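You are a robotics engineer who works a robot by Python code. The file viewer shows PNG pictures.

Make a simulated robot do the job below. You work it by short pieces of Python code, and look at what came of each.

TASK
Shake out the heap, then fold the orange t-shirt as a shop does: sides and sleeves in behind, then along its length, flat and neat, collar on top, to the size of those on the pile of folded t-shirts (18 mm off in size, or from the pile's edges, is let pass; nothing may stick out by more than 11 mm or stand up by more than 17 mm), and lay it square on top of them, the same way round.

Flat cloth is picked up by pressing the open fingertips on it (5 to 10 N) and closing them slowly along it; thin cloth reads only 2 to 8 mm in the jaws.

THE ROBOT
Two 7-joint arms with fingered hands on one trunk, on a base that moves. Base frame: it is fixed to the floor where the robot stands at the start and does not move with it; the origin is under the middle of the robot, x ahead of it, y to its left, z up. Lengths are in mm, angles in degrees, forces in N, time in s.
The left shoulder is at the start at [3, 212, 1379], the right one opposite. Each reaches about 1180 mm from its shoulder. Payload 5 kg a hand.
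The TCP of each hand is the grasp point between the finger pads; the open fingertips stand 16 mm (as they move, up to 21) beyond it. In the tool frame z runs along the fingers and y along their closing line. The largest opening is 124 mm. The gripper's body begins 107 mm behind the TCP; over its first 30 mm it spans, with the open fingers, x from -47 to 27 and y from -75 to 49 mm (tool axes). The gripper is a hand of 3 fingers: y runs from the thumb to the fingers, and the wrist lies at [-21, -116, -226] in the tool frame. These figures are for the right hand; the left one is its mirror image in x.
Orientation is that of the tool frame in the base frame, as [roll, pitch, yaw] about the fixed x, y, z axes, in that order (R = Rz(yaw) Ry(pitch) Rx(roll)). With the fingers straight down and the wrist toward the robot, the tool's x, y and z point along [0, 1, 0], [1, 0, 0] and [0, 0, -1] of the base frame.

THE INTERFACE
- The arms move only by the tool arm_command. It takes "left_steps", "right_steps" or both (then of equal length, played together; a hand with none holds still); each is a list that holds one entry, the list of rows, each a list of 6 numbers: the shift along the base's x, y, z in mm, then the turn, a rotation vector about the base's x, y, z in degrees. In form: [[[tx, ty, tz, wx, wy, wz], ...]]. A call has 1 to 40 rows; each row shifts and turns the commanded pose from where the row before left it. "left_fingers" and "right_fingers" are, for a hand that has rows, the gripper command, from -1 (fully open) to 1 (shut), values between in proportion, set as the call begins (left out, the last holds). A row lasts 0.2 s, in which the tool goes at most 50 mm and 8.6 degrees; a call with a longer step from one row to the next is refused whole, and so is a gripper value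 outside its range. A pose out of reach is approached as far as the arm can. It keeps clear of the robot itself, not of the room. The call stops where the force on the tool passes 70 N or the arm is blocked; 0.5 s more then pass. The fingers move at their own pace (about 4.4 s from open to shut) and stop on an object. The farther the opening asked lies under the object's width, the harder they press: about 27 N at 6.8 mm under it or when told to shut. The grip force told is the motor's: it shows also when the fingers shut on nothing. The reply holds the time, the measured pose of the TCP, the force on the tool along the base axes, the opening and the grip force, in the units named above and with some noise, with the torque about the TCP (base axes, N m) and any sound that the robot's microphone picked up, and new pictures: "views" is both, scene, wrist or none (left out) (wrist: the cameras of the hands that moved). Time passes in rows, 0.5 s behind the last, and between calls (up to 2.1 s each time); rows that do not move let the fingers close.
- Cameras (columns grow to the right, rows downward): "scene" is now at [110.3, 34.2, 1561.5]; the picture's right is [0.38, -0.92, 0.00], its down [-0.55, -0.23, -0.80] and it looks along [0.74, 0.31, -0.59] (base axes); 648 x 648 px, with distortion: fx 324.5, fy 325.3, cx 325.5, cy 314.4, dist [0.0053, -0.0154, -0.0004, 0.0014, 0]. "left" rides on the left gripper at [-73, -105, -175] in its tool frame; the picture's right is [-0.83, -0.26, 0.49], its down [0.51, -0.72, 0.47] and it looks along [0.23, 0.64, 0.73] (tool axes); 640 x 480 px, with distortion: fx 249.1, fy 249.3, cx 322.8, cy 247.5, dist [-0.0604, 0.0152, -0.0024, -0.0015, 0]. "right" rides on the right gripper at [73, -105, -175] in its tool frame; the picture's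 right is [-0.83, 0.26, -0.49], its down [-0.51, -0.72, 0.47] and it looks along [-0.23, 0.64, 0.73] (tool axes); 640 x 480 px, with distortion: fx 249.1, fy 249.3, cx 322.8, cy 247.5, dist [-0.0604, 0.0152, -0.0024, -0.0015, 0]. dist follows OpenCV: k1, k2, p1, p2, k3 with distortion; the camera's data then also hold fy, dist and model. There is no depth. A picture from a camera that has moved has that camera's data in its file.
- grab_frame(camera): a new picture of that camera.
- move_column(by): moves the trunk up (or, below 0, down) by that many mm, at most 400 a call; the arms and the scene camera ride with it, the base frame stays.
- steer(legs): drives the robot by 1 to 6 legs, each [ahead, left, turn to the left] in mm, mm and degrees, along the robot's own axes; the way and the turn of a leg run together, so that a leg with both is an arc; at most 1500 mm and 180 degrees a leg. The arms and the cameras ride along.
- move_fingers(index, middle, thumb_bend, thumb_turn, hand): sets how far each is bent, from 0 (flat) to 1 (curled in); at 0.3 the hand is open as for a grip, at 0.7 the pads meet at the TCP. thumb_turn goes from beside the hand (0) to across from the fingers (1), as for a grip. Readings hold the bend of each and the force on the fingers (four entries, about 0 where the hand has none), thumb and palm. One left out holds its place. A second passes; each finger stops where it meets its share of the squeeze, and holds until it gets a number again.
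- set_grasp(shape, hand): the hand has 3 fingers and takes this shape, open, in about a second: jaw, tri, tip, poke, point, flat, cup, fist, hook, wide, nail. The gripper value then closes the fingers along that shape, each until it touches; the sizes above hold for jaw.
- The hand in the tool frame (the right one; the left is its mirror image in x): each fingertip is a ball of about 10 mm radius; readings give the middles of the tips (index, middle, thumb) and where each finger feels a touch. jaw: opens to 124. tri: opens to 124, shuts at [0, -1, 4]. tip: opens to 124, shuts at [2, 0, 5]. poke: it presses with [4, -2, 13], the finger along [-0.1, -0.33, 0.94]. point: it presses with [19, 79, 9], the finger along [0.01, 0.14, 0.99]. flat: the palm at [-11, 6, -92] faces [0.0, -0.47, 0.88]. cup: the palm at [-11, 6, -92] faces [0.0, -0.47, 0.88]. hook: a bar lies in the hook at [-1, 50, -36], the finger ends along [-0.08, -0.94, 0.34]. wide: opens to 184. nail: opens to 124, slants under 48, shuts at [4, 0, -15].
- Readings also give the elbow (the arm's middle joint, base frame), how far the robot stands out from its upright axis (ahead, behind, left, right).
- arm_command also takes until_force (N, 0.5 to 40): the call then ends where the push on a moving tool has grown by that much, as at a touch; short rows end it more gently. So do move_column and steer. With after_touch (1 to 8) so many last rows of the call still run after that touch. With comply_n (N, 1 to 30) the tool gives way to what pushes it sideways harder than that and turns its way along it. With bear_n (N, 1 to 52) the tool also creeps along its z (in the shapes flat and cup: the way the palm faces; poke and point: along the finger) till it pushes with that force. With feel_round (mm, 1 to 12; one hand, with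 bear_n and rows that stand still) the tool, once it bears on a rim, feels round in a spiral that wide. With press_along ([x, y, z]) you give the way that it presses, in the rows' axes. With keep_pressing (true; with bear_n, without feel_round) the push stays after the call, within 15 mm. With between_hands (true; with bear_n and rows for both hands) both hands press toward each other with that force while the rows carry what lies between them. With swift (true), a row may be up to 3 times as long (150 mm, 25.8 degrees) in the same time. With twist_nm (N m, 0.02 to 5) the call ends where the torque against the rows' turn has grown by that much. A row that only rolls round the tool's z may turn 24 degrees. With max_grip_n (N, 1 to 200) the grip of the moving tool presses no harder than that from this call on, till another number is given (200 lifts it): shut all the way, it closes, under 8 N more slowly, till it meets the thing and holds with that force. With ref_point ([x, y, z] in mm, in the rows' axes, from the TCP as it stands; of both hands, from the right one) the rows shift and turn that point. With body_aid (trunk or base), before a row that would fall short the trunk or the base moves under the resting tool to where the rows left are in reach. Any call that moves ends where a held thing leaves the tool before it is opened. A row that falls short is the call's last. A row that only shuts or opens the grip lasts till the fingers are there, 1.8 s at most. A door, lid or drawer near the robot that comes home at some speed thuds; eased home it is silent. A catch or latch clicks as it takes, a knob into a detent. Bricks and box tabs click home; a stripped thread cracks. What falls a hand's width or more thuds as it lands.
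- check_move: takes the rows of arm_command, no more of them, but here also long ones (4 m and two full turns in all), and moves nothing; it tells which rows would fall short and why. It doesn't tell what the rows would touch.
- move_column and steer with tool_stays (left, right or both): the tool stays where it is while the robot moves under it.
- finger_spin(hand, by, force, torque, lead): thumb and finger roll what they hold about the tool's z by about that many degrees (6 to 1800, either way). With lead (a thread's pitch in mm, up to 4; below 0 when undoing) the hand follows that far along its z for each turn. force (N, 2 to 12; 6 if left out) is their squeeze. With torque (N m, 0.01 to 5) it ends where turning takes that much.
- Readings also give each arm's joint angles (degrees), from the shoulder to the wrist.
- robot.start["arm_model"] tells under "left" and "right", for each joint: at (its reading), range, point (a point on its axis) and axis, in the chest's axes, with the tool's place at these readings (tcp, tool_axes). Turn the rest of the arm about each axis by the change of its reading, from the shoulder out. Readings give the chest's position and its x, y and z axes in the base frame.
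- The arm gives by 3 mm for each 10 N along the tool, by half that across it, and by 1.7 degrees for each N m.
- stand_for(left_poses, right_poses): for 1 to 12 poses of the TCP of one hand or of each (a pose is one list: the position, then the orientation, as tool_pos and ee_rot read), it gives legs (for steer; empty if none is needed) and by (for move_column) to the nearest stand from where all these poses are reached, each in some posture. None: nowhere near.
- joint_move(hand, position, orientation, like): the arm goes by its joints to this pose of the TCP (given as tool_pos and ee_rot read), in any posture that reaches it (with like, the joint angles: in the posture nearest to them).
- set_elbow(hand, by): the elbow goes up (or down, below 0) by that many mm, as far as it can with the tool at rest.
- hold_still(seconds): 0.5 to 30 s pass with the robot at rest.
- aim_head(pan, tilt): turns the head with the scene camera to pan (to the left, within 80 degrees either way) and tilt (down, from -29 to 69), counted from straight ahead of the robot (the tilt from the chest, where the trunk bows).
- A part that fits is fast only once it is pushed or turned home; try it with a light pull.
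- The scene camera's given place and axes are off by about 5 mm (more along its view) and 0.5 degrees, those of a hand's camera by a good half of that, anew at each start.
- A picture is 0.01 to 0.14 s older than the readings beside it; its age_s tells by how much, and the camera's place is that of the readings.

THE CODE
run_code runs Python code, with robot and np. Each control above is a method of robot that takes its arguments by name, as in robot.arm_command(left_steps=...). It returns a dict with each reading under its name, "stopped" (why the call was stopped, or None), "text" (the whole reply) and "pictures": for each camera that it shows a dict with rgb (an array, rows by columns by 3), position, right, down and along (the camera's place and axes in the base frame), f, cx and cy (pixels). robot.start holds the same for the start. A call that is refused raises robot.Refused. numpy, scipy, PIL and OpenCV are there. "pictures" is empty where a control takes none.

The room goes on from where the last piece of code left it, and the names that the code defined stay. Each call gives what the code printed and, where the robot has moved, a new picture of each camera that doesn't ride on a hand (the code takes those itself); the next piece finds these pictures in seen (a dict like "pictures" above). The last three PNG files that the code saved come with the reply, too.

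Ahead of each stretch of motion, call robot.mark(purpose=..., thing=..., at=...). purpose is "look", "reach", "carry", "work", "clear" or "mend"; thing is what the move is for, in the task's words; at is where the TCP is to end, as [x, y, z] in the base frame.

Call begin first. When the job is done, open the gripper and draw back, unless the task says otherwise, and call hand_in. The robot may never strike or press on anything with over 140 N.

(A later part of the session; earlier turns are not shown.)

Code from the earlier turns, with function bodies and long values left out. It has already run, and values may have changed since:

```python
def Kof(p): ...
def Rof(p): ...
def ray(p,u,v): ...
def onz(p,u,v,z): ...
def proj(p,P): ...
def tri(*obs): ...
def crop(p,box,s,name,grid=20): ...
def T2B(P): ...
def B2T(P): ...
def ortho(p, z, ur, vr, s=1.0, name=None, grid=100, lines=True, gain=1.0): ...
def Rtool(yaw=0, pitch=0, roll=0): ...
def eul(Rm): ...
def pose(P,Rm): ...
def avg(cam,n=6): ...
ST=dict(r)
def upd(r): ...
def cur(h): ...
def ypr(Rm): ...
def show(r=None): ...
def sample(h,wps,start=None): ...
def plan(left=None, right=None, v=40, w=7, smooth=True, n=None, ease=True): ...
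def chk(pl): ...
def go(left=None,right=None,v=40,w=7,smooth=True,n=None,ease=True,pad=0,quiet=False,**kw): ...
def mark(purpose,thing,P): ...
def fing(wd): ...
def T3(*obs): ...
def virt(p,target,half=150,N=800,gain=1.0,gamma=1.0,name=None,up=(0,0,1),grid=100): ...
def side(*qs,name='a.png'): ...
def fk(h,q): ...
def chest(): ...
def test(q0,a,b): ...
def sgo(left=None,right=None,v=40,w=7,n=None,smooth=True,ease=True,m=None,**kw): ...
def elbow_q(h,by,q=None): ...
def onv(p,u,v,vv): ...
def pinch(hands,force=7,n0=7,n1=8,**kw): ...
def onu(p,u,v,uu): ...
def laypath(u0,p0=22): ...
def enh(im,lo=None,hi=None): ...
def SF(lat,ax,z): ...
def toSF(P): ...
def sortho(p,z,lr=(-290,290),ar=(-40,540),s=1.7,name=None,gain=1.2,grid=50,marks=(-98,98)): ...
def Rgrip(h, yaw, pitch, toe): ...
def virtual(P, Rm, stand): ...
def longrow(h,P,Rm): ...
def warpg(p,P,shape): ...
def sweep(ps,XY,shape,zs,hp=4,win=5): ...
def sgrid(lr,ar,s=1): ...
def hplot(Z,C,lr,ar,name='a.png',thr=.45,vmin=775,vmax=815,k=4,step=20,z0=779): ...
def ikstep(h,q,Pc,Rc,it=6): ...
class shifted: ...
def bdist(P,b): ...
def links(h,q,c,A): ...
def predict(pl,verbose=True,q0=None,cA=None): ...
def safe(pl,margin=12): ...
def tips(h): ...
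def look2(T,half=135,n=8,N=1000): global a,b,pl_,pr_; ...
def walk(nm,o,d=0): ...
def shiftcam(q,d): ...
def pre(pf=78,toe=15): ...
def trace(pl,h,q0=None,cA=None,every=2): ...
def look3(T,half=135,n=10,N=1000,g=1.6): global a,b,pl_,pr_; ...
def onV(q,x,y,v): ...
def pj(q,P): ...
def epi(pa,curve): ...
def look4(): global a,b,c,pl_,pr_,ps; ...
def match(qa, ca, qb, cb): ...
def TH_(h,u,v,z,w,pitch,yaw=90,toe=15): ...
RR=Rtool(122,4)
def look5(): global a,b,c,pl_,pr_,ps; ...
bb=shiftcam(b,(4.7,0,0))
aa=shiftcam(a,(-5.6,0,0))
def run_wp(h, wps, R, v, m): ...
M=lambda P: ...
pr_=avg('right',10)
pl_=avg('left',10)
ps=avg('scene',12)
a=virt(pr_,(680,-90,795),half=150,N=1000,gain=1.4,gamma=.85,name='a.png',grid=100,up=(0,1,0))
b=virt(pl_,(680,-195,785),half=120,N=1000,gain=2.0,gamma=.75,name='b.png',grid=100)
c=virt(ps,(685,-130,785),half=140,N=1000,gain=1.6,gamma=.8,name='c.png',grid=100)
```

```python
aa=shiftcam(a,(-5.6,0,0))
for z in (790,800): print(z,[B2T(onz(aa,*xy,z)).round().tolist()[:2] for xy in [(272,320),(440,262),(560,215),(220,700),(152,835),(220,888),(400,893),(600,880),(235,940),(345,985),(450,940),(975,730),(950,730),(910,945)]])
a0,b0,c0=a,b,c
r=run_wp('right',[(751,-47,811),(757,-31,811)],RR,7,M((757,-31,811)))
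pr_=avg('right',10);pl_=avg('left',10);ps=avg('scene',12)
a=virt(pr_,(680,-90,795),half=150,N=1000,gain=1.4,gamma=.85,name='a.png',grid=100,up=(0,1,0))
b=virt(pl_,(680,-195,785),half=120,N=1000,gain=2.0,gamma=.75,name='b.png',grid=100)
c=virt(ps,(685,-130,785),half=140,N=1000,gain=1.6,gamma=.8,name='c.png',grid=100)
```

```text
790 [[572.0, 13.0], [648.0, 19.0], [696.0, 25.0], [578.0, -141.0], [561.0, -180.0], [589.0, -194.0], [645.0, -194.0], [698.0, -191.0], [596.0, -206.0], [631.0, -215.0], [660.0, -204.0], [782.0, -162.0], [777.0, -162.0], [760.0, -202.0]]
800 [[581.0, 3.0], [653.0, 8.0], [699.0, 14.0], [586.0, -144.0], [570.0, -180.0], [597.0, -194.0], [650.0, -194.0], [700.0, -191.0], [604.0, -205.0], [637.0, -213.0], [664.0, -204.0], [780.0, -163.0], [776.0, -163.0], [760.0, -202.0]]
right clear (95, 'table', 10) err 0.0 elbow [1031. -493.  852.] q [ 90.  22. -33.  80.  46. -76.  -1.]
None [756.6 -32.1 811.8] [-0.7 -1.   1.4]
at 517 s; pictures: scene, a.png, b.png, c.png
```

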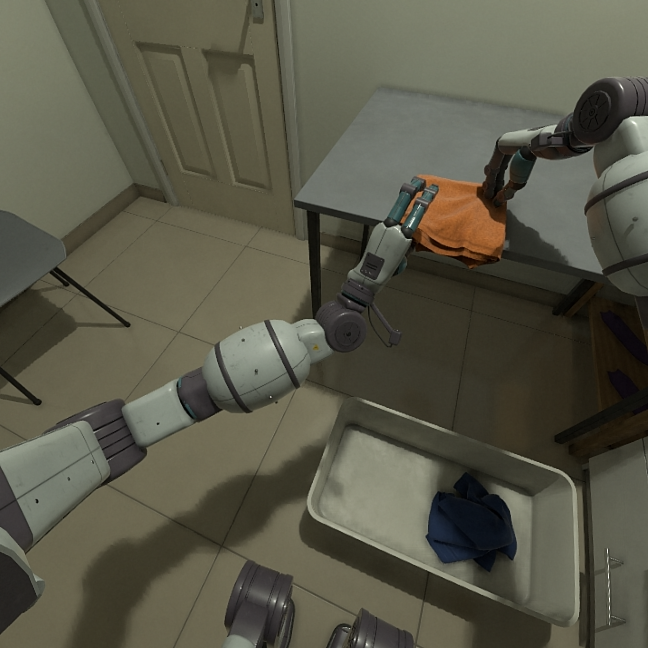

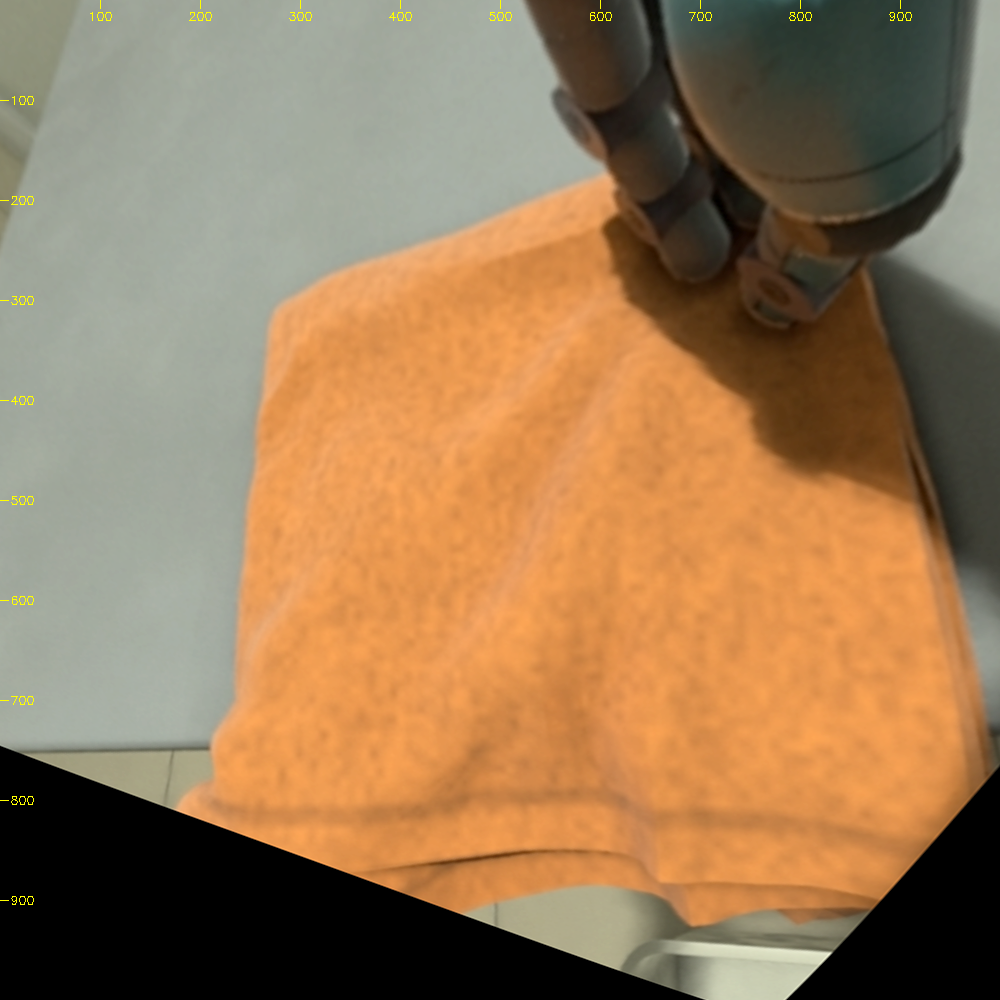

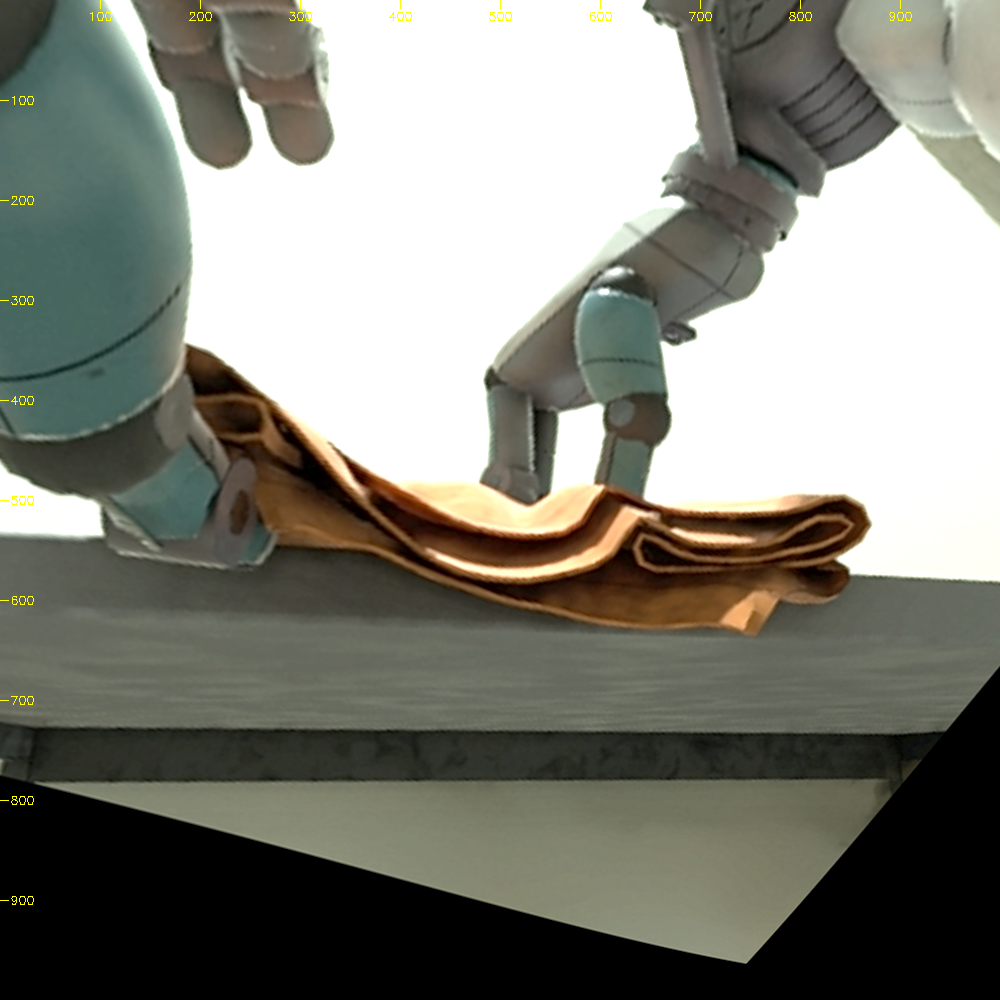

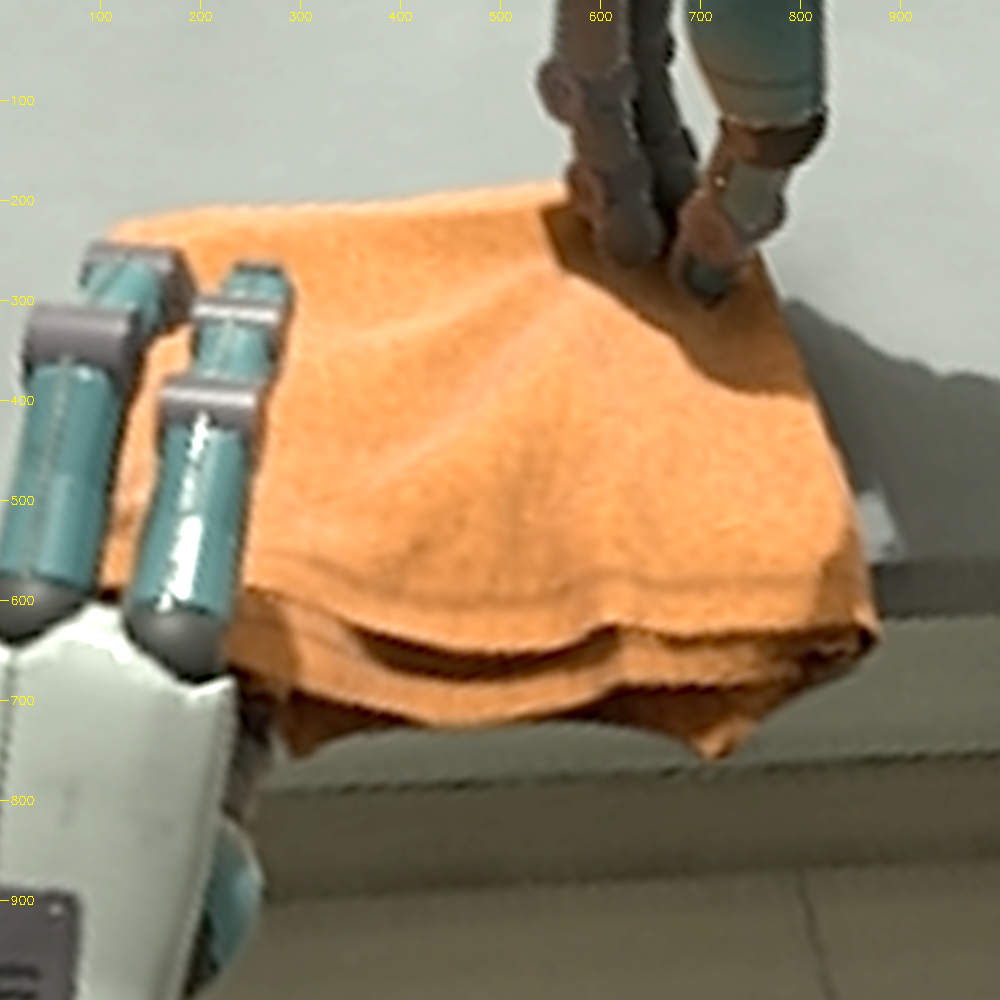

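```python
bb=shiftcam(b,(4.7,0,0));aa=shiftcam(a,(-5.6,0,0))
print('tipR',T3((bb,755,635),(c,712,757)),T3((bb,755,635),(aa,800,921)))
print('rc',T3((bb,868,520),(c,877,635)))
print('shR',T3((bb,846,580),(c,862,655)))
print('tipL',T3((bb,272,527),(c,297,758)))
topb=[(192,345),(230,368),(280,405),(330,450),(380,485),(450,522),(520,535),(570,528),(605,487),(660,508),(760,517),(850,500)]
secb=[(190,350),(215,365),(260,400),(300,440),(360,500),(420,560),(480,580),(560,575),(610,555),(640,518),(700,540),(780,535),(840,515)]
print('top c');match(c,[(250,590),(300,602),(400,635),(500,652),(620,627),(700,637),(800,628)],bb,topb)
print('sec c');match(c,[(250,690),(295,687),(400,715),(500,722),(620,688),(700,687),(780,672)],bb,secb)
print('top a');match(aa,[(400,868),(500,855),(600,851),(700,882),(800,888)],bb,topb)
print('sec a');match(aa,[(470,905),(590,884),(695,925),(770,910)],bb,secb)
```

```text
tipR (array([ 737.5, -208.3,  752.9]), [2.7, 2.7]) (array([ 742.2, -202.6,  753.1]), [1.3, 1.3])
rc (array([ 779.4, -198.9,  784.8]), [1.1, 1.1])
shR (array([ 777.8, -189.5,  771. ]), [0.6, 0.6])
tipL (array([ 630.2, -215.8,  769. ]), [4.2, 4.2])
top c
(250, 590) (array([ 616.4, -201.7,  812.7]), [0.0, 0.0])
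(300, 602) (array([ 628.8, -198.7,  805.8]), [0.1, 0.1])
(400, 635) (array([ 653.8, -193.1,  789. ]), [0.1, 0.1])
(500, 652) (array([ 680.1, -190.3,  779.3]), [0.1, 0.1])
(620, 627) (array([ 711. , -195.2,  789.7]), [0.1, 0.1])
(700, 637) (array([ 732.1, -195.5,  785.3]), [0.0, 0.0])
(800, 628) (array([ 758.6, -195.2,  786.3]), [0.0, 0.0])
sec c
(250, 690) (array([ 616.2, -226.5,  800.9]), [0.6, 0.6])
(295, 687) (array([ 626.6, -221.2,  796.6]), [0.0, 0.0])
(400, 715) (array([ 652.7, -210.4,  776.6]), [0.1, 0.1])
(500, 722) (array([ 679.3, -200.4,  763.9]), [0.1, 0.1])
(620, 688) (array([ 711. , -199.2,  772.5]), [0.0, 0.0])
(700, 687) (array([ 731.4, -203.7,  775.2]), [0.1, 0.1])
(780, 672) (array([ 752.6, -202.7,  778. ]), [0.1, 0.1])
top a
(400, 868) (array([ 646.4, -189.5,  795.3]), [0.0, 0.0])
(500, 855) (array([ 669.6, -186.6,  783.4]), [0.0, 0.0])
(600, 851) (array([ 696. , -185.1,  780.3]), [0.1, 0.1])
(700, 882) (array([ 721.8, -190.2,  789.2]), [0.1, 0.1])
(800, 888) (array([ 743.2, -190.6,  786.7]), [0.0, 0.0])
sec a
(470, 905) (array([ 657.5, -199.9,  775.6]), [0.0, 0.0])
(590, 884) (array([ 689.2, -194.4,  766.3]), [0.1, 0.1])
(695, 925) (array([ 718.6, -200.2,  780.7]), [0.0, 0.0])
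(770, 910) (array([ 735.6, -196.5,  777.5]), [0.1, 0.1])
at 517 s; pictures: none, as the robot has not moved
```

```python
a0,b0,c0=a,b,c
r=run_wp('right',[(754,-33,836)],RR,16,M((754,-33,836)))
if cur('right')[0][2]<825: r=run_wp('right',[(752,-34,836)],RR,16,M((752,-34,836)))
r=run_wp('right',[(614,-64,838),(608,-66,811)],RR,30,M((608,-66,811)))
r=run_wp('right',[(616,-44,811)],RR,7,M((616,-44,811)))
look5()
```

```text
right clear (107, 'table', 10) err 0.0 elbow [1029. -487.  862.] q [ 91.  22. -33.  81.  46. -78.  -0.]
None [753.9 -32.6 835. ] [-0.2 -0.2  0.2]
right clear (95, 'table', 10) err 0.0 elbow [ 952. -477.  842.] q [ 90.  13. -39.  83.  37. -78.  10.]
None [608.8 -65.4 811.9] [ 0.2 -0.4  1. ]
right clear (94, 'table', 10) err 0.0 elbow [ 948. -470.  853.] q [ 92.  12. -39.  79.  38. -76.   8.]
None [615.8 -44.7 811.1] [-0.6 -1.   1.1]
at 522 s; pictures: scene, a.png, b.png, c.png
```

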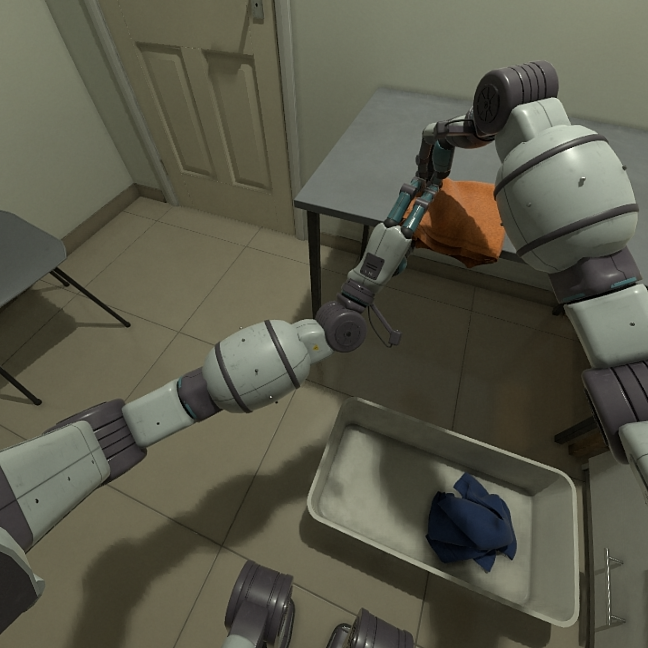

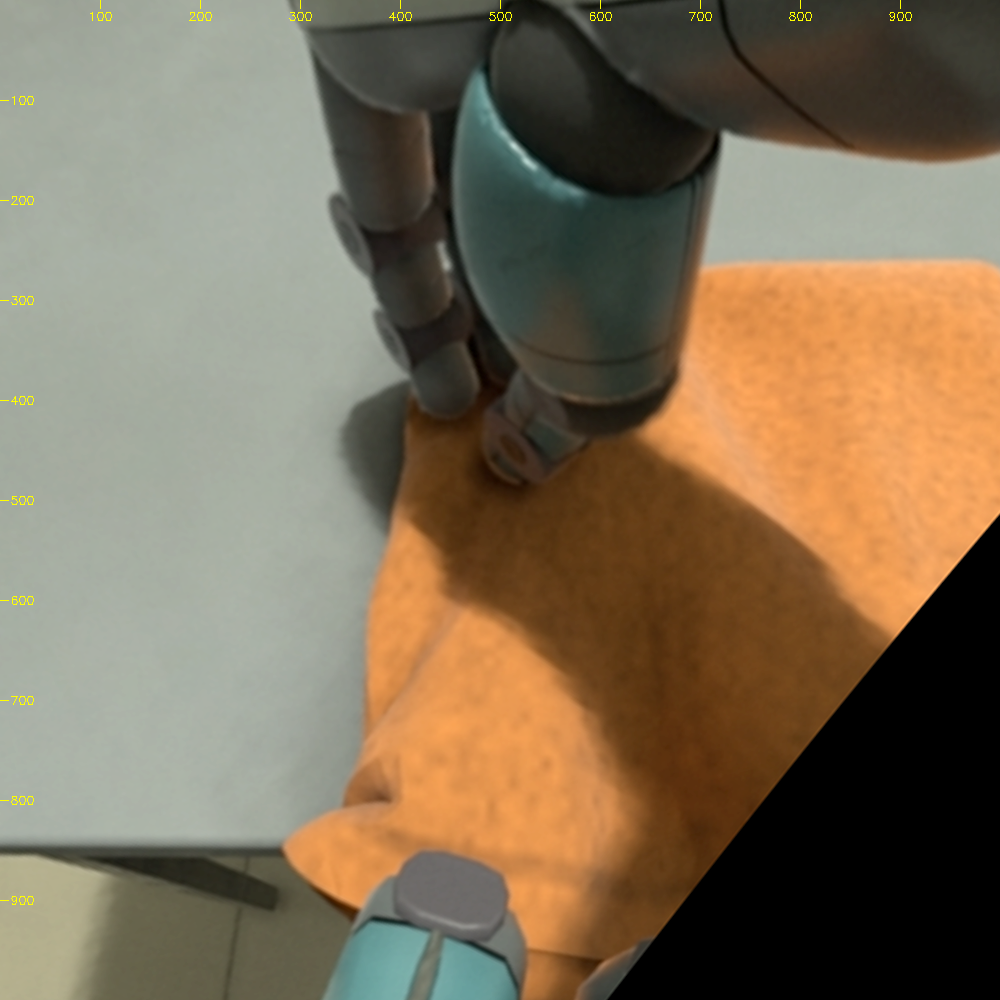

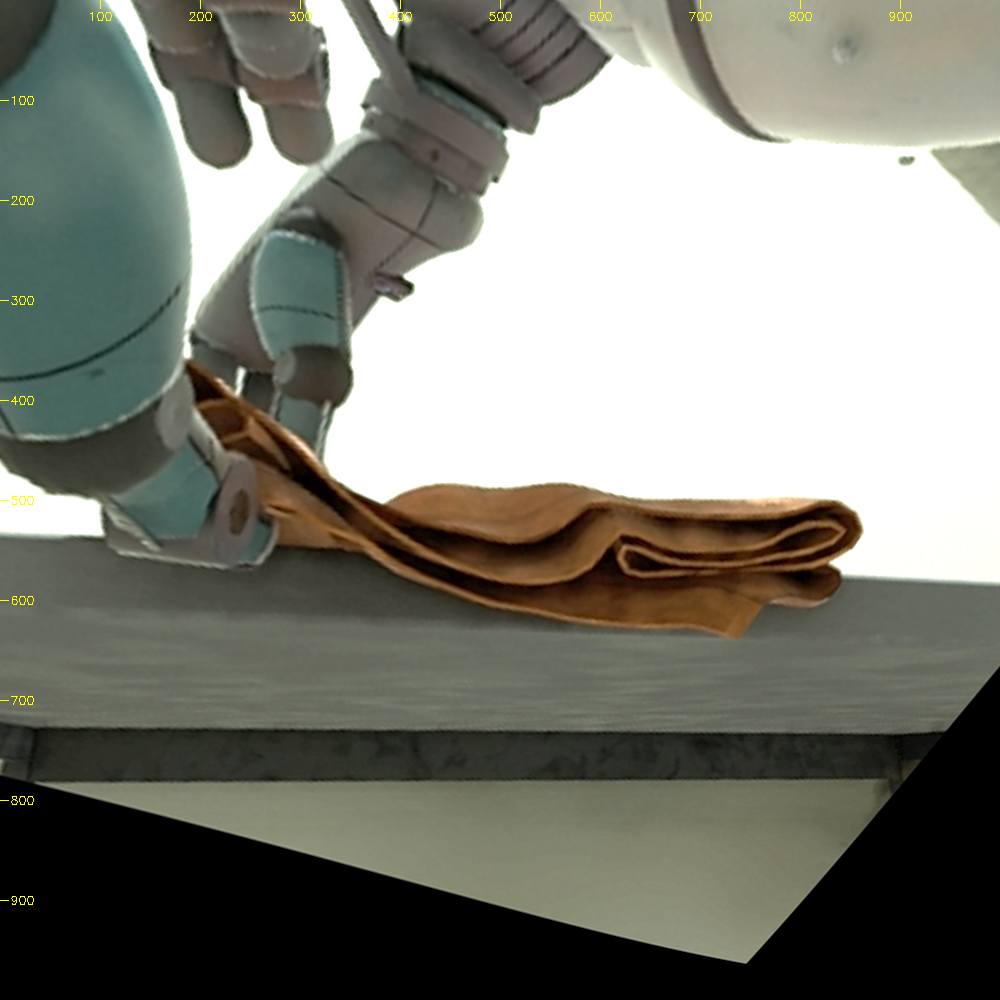

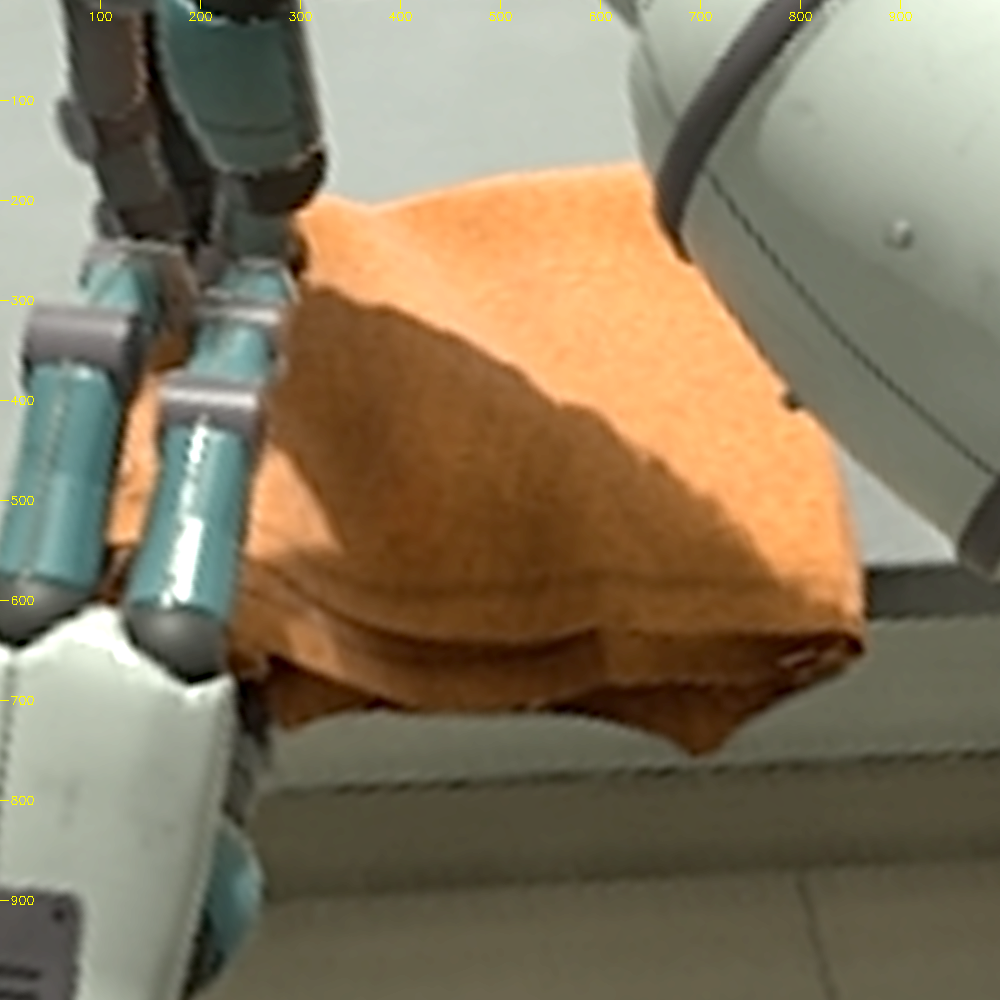

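```python
bb=shiftcam(b,(4.7,0,0));aa=shiftcam(a,(-5.6,0,0))
print('tipR',T3((bb,740,640),(c,700,757)))
print('rc',T3((bb,860,525),(c,862,645)))
print('tipL',T3((bb,265,508),(c,283,732)))
topb=[(188,360),(230,392),(280,425),(330,470),(380,502),(450,535),(520,542),(560,528),(600,502),(660,513),(760,518),(850,508)]
secb=[(188,365),(215,390),(260,418),(300,460),(360,515),(420,555),(480,578),(560,580),(600,550),(625,528),(700,542),(780,535),(840,520)]
print('top c');match(c,[(250,565),(290,580),(350,620),(450,642),(600,628)],bb,topb)
print('sec c');match(c,[(240,668),(272,657),(330,680),(400,705),(500,712)],bb,secb)
for z in (795,805): print(z,[B2T(onz(aa,*xy,z)).round().tolist()[:2] for xy in [(405,430),(368,620),(365,730),(342,800),(283,848),(350,912),(530,950),(600,960)]])
A=virt(pr_,(605,-170,800),half=60,N=800,gain=1.5,gamma=.8,name='a.png',grid=100,up=(0,1,0))
B=virt(pl_,(630,-205,795),half=50,N=800,gain=2.8,gamma=.75,name='b.png',grid=100)
C=virt(ps,(630,-190,790),half=70,N=800,gain=2.0,gamma=.8,name='c.png',grid=100)
```

```text
tipR (array([ 734.5, -206.8,  751.9]), [2.7, 2.7])
rc (array([ 775.5, -200.4,  782.9]), [1.3, 1.3])
tipL (array([ 627.5, -211.2,  774.3]), [4.8, 4.8])
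top c
(250, 565) (array([ 616.3, -190.2,  811.9]), [0.0, 0.0])
(290, 580) (array([ 626.2, -189.4,  805.9]), [0.1, 0.1])
(350, 620) (array([ 641.2, -191.5,  793.6]), [0.0, 0.0])
(450, 642) (array([ 667.4, -186.8,  780.8]), [0.1, 0.1])
(600, 628) (array([ 706.6, -188.7,  784.5]), [0.1, 0.1])
sec c
(240, 668) (array([ 614.2, -218.4,  801.6]), [1.0, 1.0])
(272, 657) (array([ 621. , -211.9,  799.1]), [0.1, 0.1])
(330, 680) (array([ 635.3, -210. ,  789.1]), [0.1, 0.1])
(400, 705) (array([ 653.1, -204.7,  775.2]), [0.1, 0.1])
(500, 712) (array([ 679.5, -197.7,  765.1]), [0.1, 0.1])
795 [[586.0, -46.0], [581.0, -106.0], [583.0, -134.0], [579.0, -150.0], [567.0, -160.0], [583.0, -172.0], [621.0, -179.0], [635.0, -180.0]]
805 [[588.0, -54.0], [582.0, -111.0], [584.0, -137.0], [581.0, -151.0], [570.0, -161.0], [585.0, -172.0], [620.0, -179.0], [634.0, -181.0]]
at 522 s; pictures: a.png, b.png, c.png
```

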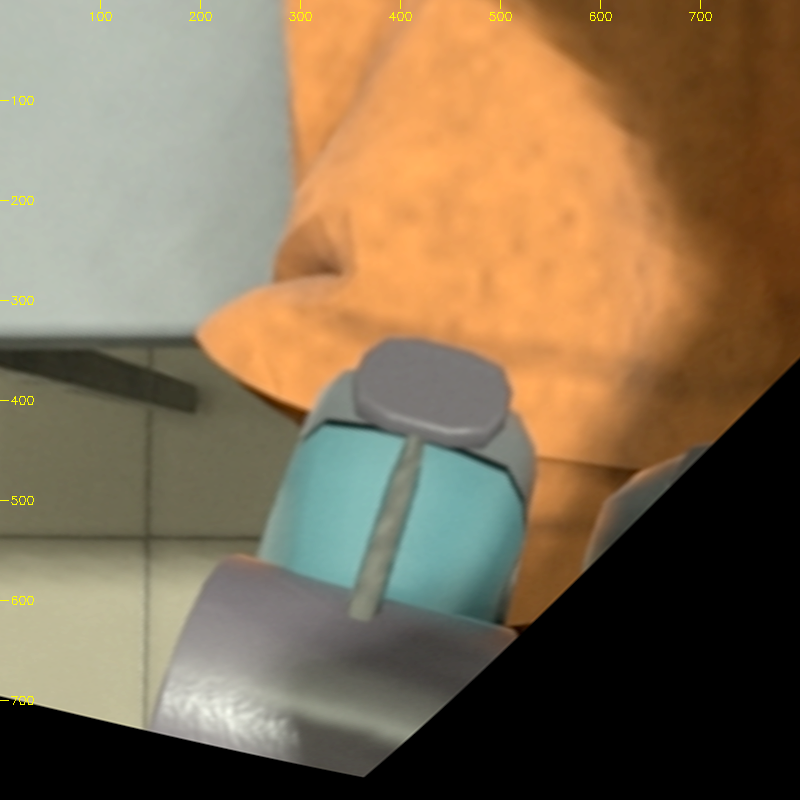

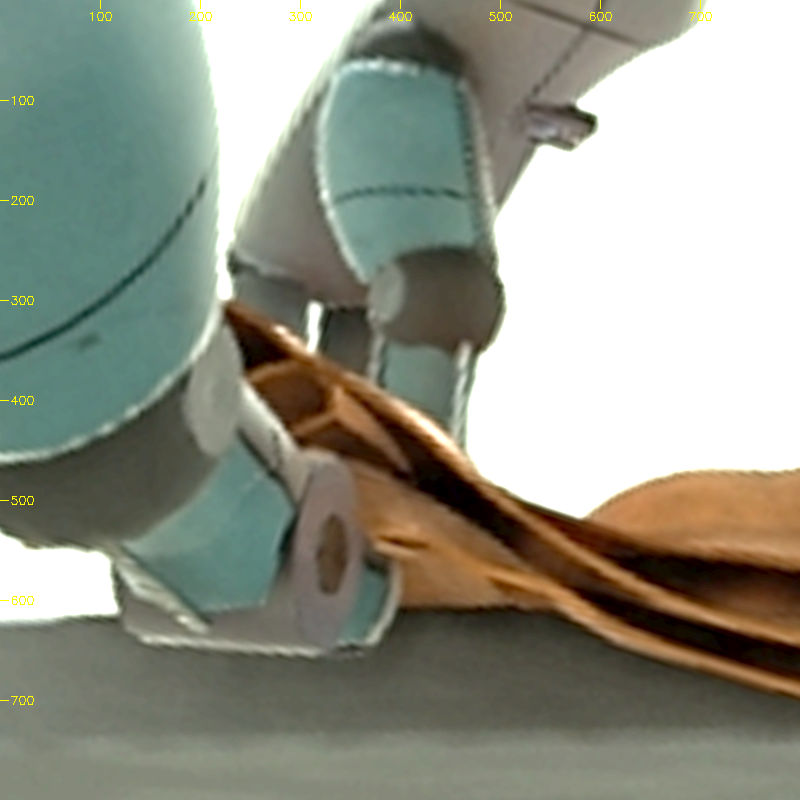

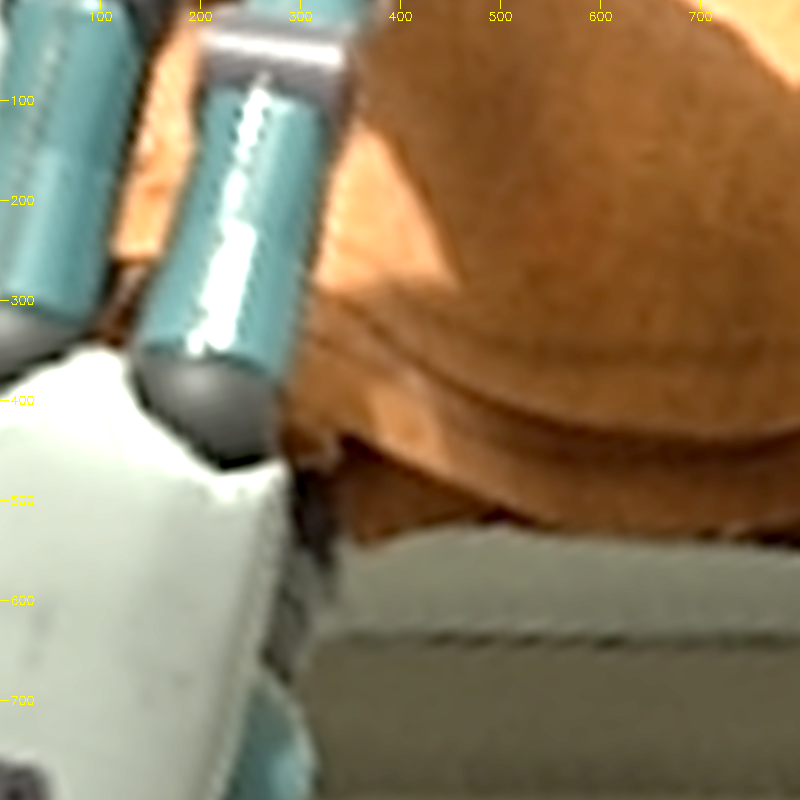

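```python
r=run_wp('right',[(618,-45,838)],RR,16,('clear','orange t-shirt',(618,-45,838)))
if cur('right')[0][2]<828: r=run_wp('right',[(620,-46,840)],RR,16,('clear','orange t-shirt',(620,-46,840)))
RLc=cur('left')
wr=[((650,-70,885),Rtool(118,10)),((712,-140,895),Rgrip('right',100,34,0)),((752,-238,845),Rgrip('right',92,68,8)),TH_('right',751,-240,724,92,88)]
wl=[TH_('left',617,-185,770,92,92),TH_('left',617,-181,752,92,92),TH_('left',616,-176,730,92,92),TH_('left',609.5,-174,726,92,92)]
r=sgo(left=wl,right=wr,v=35,w=7,right_fingers=fing(92),m=('reach','orange t-shirt: collar end',(751,-240,780)))
print(tips('left'),tips('right'))
look3((680,-180,775),half=130,g=2.2)
ps=avg('scene',12);c=virt(ps,(685,-130,785),half=140,N=1000,gain=1.6,gamma=.8,name='c.png',grid=100)
```

```text
right clear (108, 'table', 10) err 0.0 elbow [ 948. -464.  864.] q [ 93.  13. -38.  79.  38. -78.   8.]
None [618.4 -43.7 837.5] [-0.5 -0.3  0.3]
left clear (75, 'table', 10) err 0.0 elbow [ 254. -731.  690.] q [  55.   27.  -46.   96. -119.  -45.  142.]
right clear (135, 'table', 10) err 0.0 elbow [ 790. -895.  623.] q [ 30. -11.   4. 108. -45.  31.  43.]
stopped: None
left P [ 608.6 -178.2  782.7] ypr [-93.5  88.  168.7] F [ 1.8 -0.1  1. ] w 89.9 g 0.1 elbow [ 253. -731.  691.] q [  55.   27.  -46.   96. -119.  -46.  142.]
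right P [ 751.7 -241.   780.6] ypr [98.5 88.2  6.3] F [-0.7 -0.3  0.2] w 94.8 g 0.1 elbow [1141. -771.  708.] q [  46.   37.  -44.  108. -110.  -47.  133.]
t 527.2 base [ 670. -987.] 91.8 out [830.0, 300.0, 500.0, 570.0] chest [ 667. -901. 1107.]
[[ 616.8 -177.5  838.1]
 [ 595.1 -172.1  837.8]
 [ 609.1 -173.5  725.4]] [[ 741.1 -236.6  836.2]
 [ 766.  -230.7  835.8]
 [ 750.7 -240.2  723.6]]
at 527 s; pictures: scene, a.png, b.png, c.png
```

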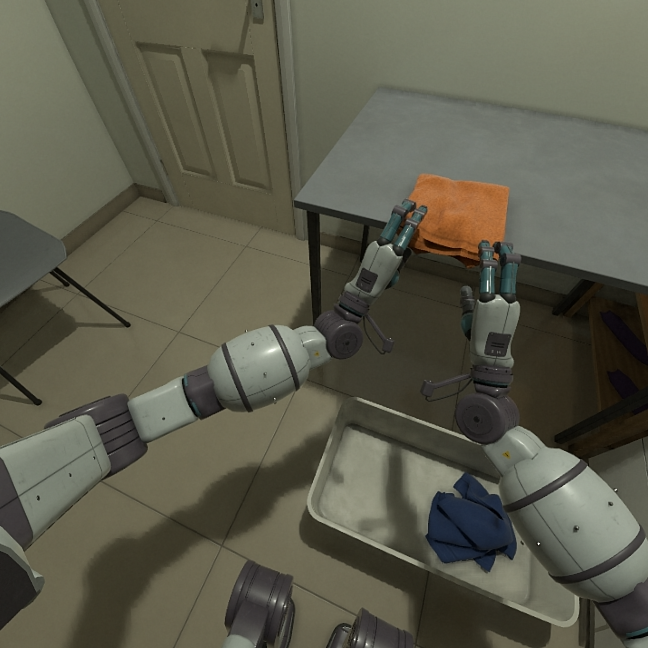

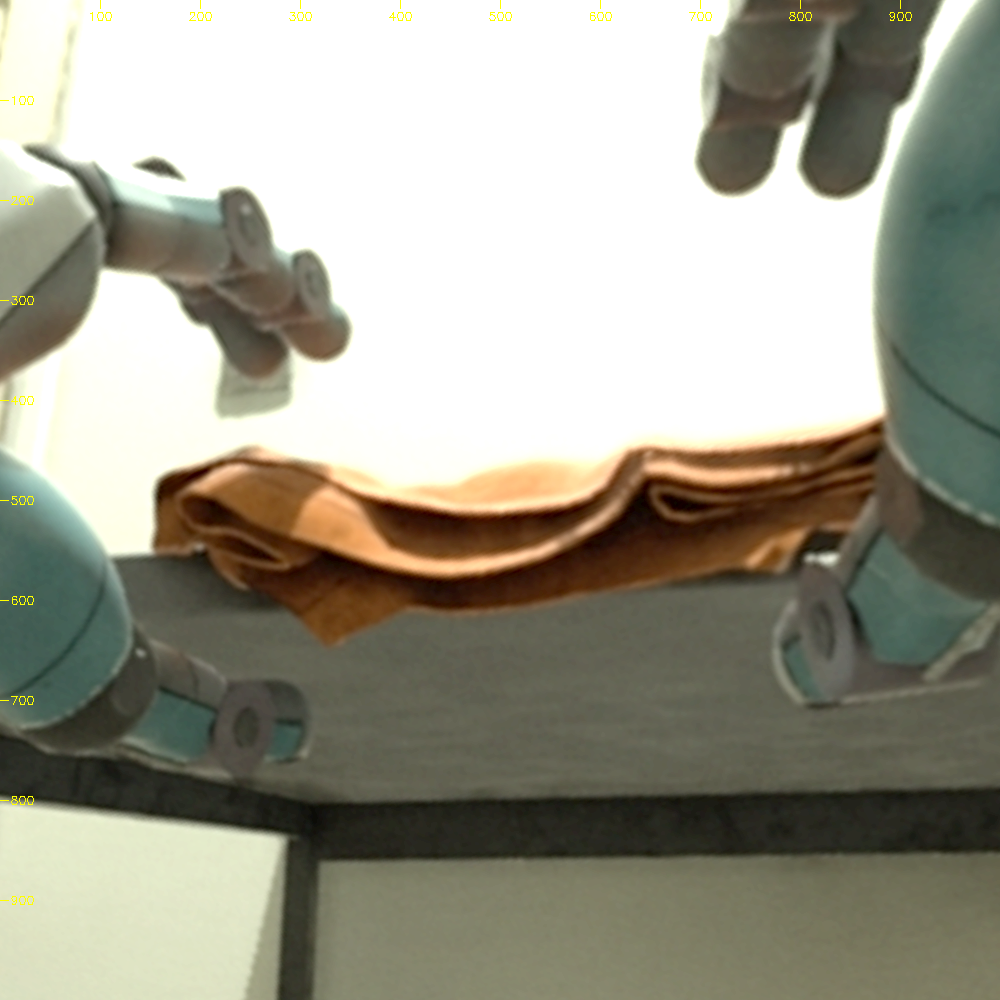

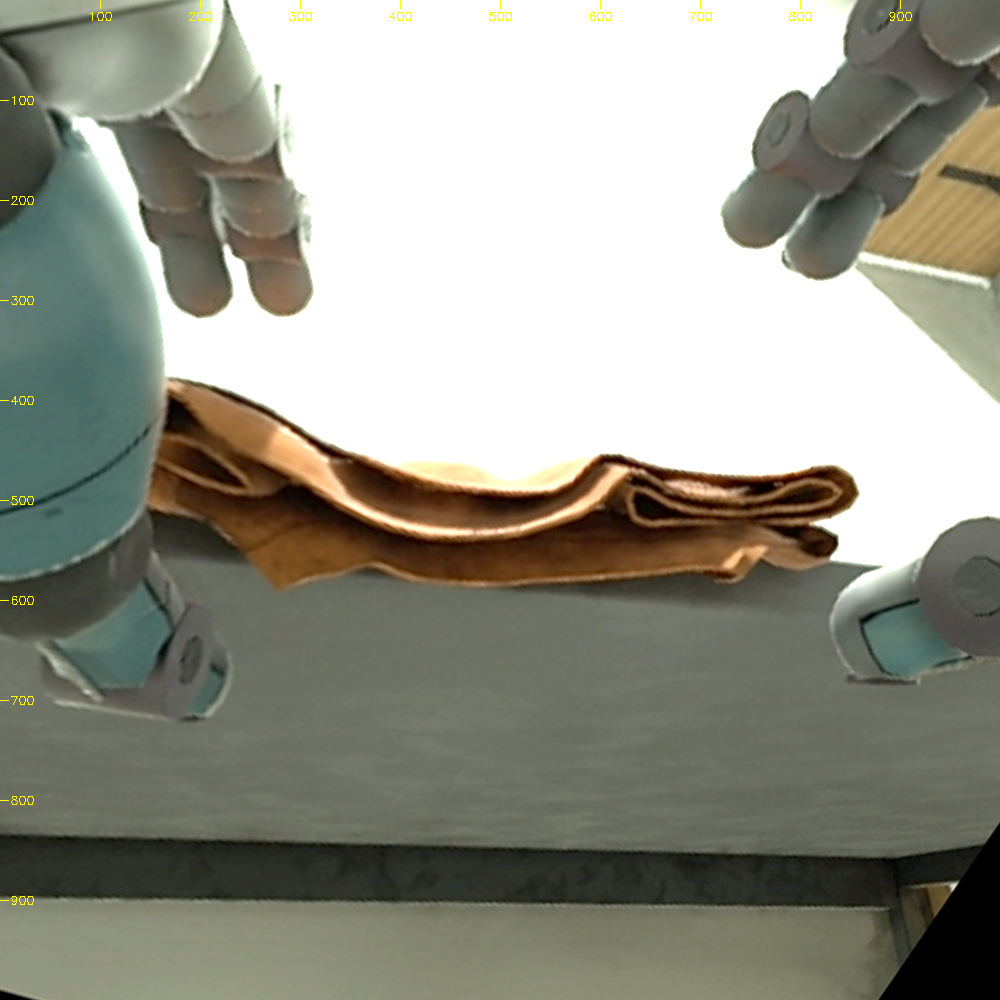

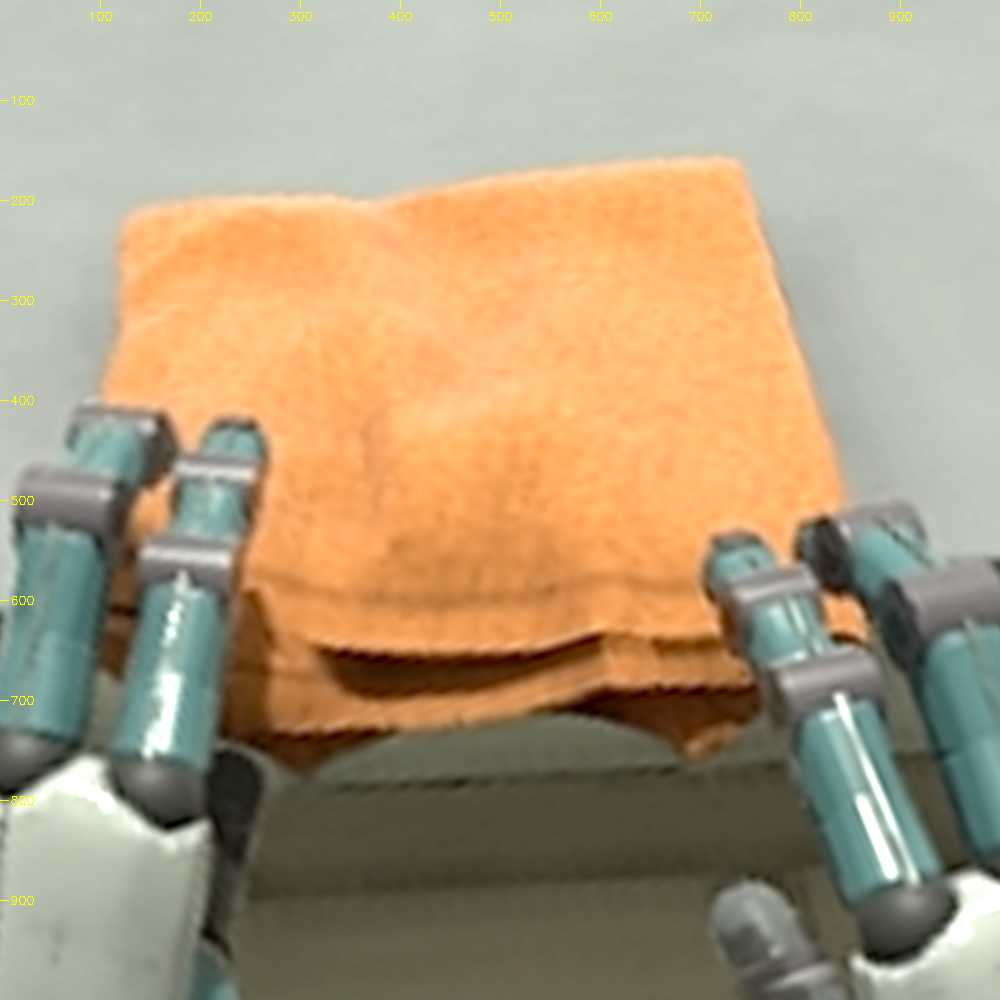

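```python
aa=shiftcam(a,(-4.7,0,4.5));bb=shiftcam(b,(4.7,0,0))
for nm,pa,pb in [('tipL',(332,645),(280,590)),('tipR',(785,572),(738,582)),('kink',(640,450),(605,457)),('seamR',(652,492),(630,490)),('seamL',(288,570),(248,492)),('jointL',(247,730),(190,660)),('jointR',(825,625),(978,585)),('idxL',(325,335),(280,287)),('idxR',(735,160),(755,215))]:
    print(nm,T3((aa,*pa),(bb,*pb)))
print('top');match(c,[(260,600),(310,635),(400,652),(500,655),(600,632),(690,638)],aa,[(157,485),(200,465),(255,447),(310,462),(370,495),(440,512),(540,508),(600,490),(640,450),(720,452),(820,440)])
print('sec');match(c,[(250,737),(330,730),(420,722),(520,712),(610,687),(700,688)],aa,[(180,497),(215,500),(280,528),(350,555),(420,572),(500,568),(570,545),(620,500),(645,470),(720,482),(820,470)])
for xy in [(125,215),(380,203),(738,162),(105,395),(845,490)]:
    print(xy,B2T(onz(c,*xy,798)).round(),B2T(onz(c,*xy,790)).round())
print(onV(aa,157,520,-175),onV(aa,215,565,-178),onV(bb,857,490,-195),onV(bb,836,540,-185))
```

```text
tipL (array([ 633.2, -184.7,  742.3]), [0.4, 0.4])
tipR (array([ 744.2, -189.9,  753.7]), [0.1, 0.1])
kink (array([ 712.1, -186.4,  788.3]), [0.1, 0.1])
seamR (array([ 714.8, -194.8,  773.7]), [0.2, 0.2])
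seamL (array([ 624.3, -196.2,  759.4]), [1.0, 1.0])
jointL (array([ 619.3, -200.7,  719.8]), [0.8, 0.8])
jointR (array([ 742.8, -262.4,  723.5]), [0.6, 0.6])
idxL (array([ 622. , -176.5,  836.3]), [1.3, 1.3])
idxR (array([ 738.1, -233.9,  835.8]), [0.1, 0.1])
top
(260, 600) (array([ 618.2, -182.7,  794.7]), [0.1, 0.1])
(310, 635) (array([ 630.7, -189. ,  787.3]), [0.0, 0.0])
(400, 652) (array([ 654. , -185.5,  777.2]), [0.0, 0.0])
(500, 655) (array([ 680.4, -185.8,  774.7]), [0.1, 0.1])
(600, 632) (array([ 706.8, -187.5,  782.2]), [0.1, 0.1])
(690, 638) (array([ 729.9, -193.3,  783.4]), [0.1, 0.1])
sec
(250, 737) (array([ 614.1, -209.9,  771.4]), [0.1, 0.1])
(330, 730) (array([ 634.6, -199.8,  763.6]), [0.1, 0.1])
(420, 722) (array([ 658.7, -191.4,  757.7]), [0.0, 0.0])
(520, 712) (array([ 685.4, -191.9,  759.8]), [0.0, 0.0])
(610, 687) (array([ 708.5, -198. ,  772. ]), [0.1, 0.1])
(700, 688) (array([ 732. , -201.1,  772.7]), [0.0, 0.0])
(125, 215) [577.  16. 798.] [576.  30. 790.]
(380, 203) [658.  17. 798.] [659.  31. 790.]
(738, 162) [777.  35. 798.] [779.  49. 790.]
(105, 395) [575. -88. 798.] [573. -75. 790.]
(845, 490) [ 778. -151.  798.] [ 781. -140.  790.]
[ 576.4302329  -175.          781.84483925] [ 596.68736745 -178.          766.69889215] [ 781.58227246 -195.          782.82098873] [ 779.30824623 -185.          772.10347883]
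at 527 s; pictures: none, as the robot has not moved
```

```python
r=sgo(left=[TH_('left',610,-164,728,92,94)],right=[TH_('right',751.5,-168,728,92,94)],v=22,m=('reach','orange t-shirt: collar end',(751.5,-178,834)),quiet=True)
print(r['stopped'])
Lp=[(-165,741,94),(-171,747,94),(-174,757,94),(-174,777,92)]
Rp_=[(-169,741,94),(-172,747,94),(-173.5,757,94),(-173.5,777,92)]
r=sgo(left=[TH_('left',610,v,z,92,p) for v,z,p in Lp],right=[TH_('right',751.5,v,z,92,p) for v,z,p in Rp_],v=8)
print(tips('left'),tips('right'))
look3((680,-185,790),half=125,g=2.2)
ps=avg('scene',12);c=virt(ps,(685,-130,785),half=140,N=1000,gain=1.6,gamma=.8,name='c.png',grid=100)
```

```text
left clear (67, 'table', 10) err 0.0 elbow [ 256. -719.  694.] q [  57.   27.  -47.   93. -121.  -48.  144.]
right clear (71, 'table', 10) err 0.0 elbow [1116. -712.  713.] q [  55.   33.  -47.   96. -117.  -51.  143.]
None
left clear (67, 'table', 10) err 0.0 elbow [ 252. -730.  692.] q [  55.   27.  -43.  101. -115.  -40.  136.]
right clear (71, 'table', 10) err 0.0 elbow [1126. -717.  717.] q [  54.   35.  -43.  103. -110.  -45.  136.]
stopped: None
left P [ 609.2 -178.2  833.8] ypr [-90.2  87.6 165.4] F [ 1.5 -0.   0.4] w 89.9 g 0.0 elbow [ 253. -730.  691.] q [  55.   27.  -43.  101. -115.  -41.  137.]
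right P [ 752.2 -177.9  834.4] ypr [ -89.5   87.6 -165.4] F [-0.1 -1.4 -0.3] w 93.7 g 0.1 elbow [1127. -716.  718.] q [  54.   35.  -43.  103. -110.  -45.  136.]
t 530.7 base [ 670. -987.] 91.8 out [820.0, 300.0, 500.0, 560.0] chest [ 667. -901. 1106.]
[[ 617.6 -177.8  889.2]
 [ 595.8 -172.4  889. ]
 [ 609.6 -173.1  776.6]] [[ 741.8 -177.6  890.3]
 [ 766.7 -171.5  890.1]
 [ 750.9 -173.   777.7]]
at 532 s; pictures: scene, a.png, b.png, c.png
```

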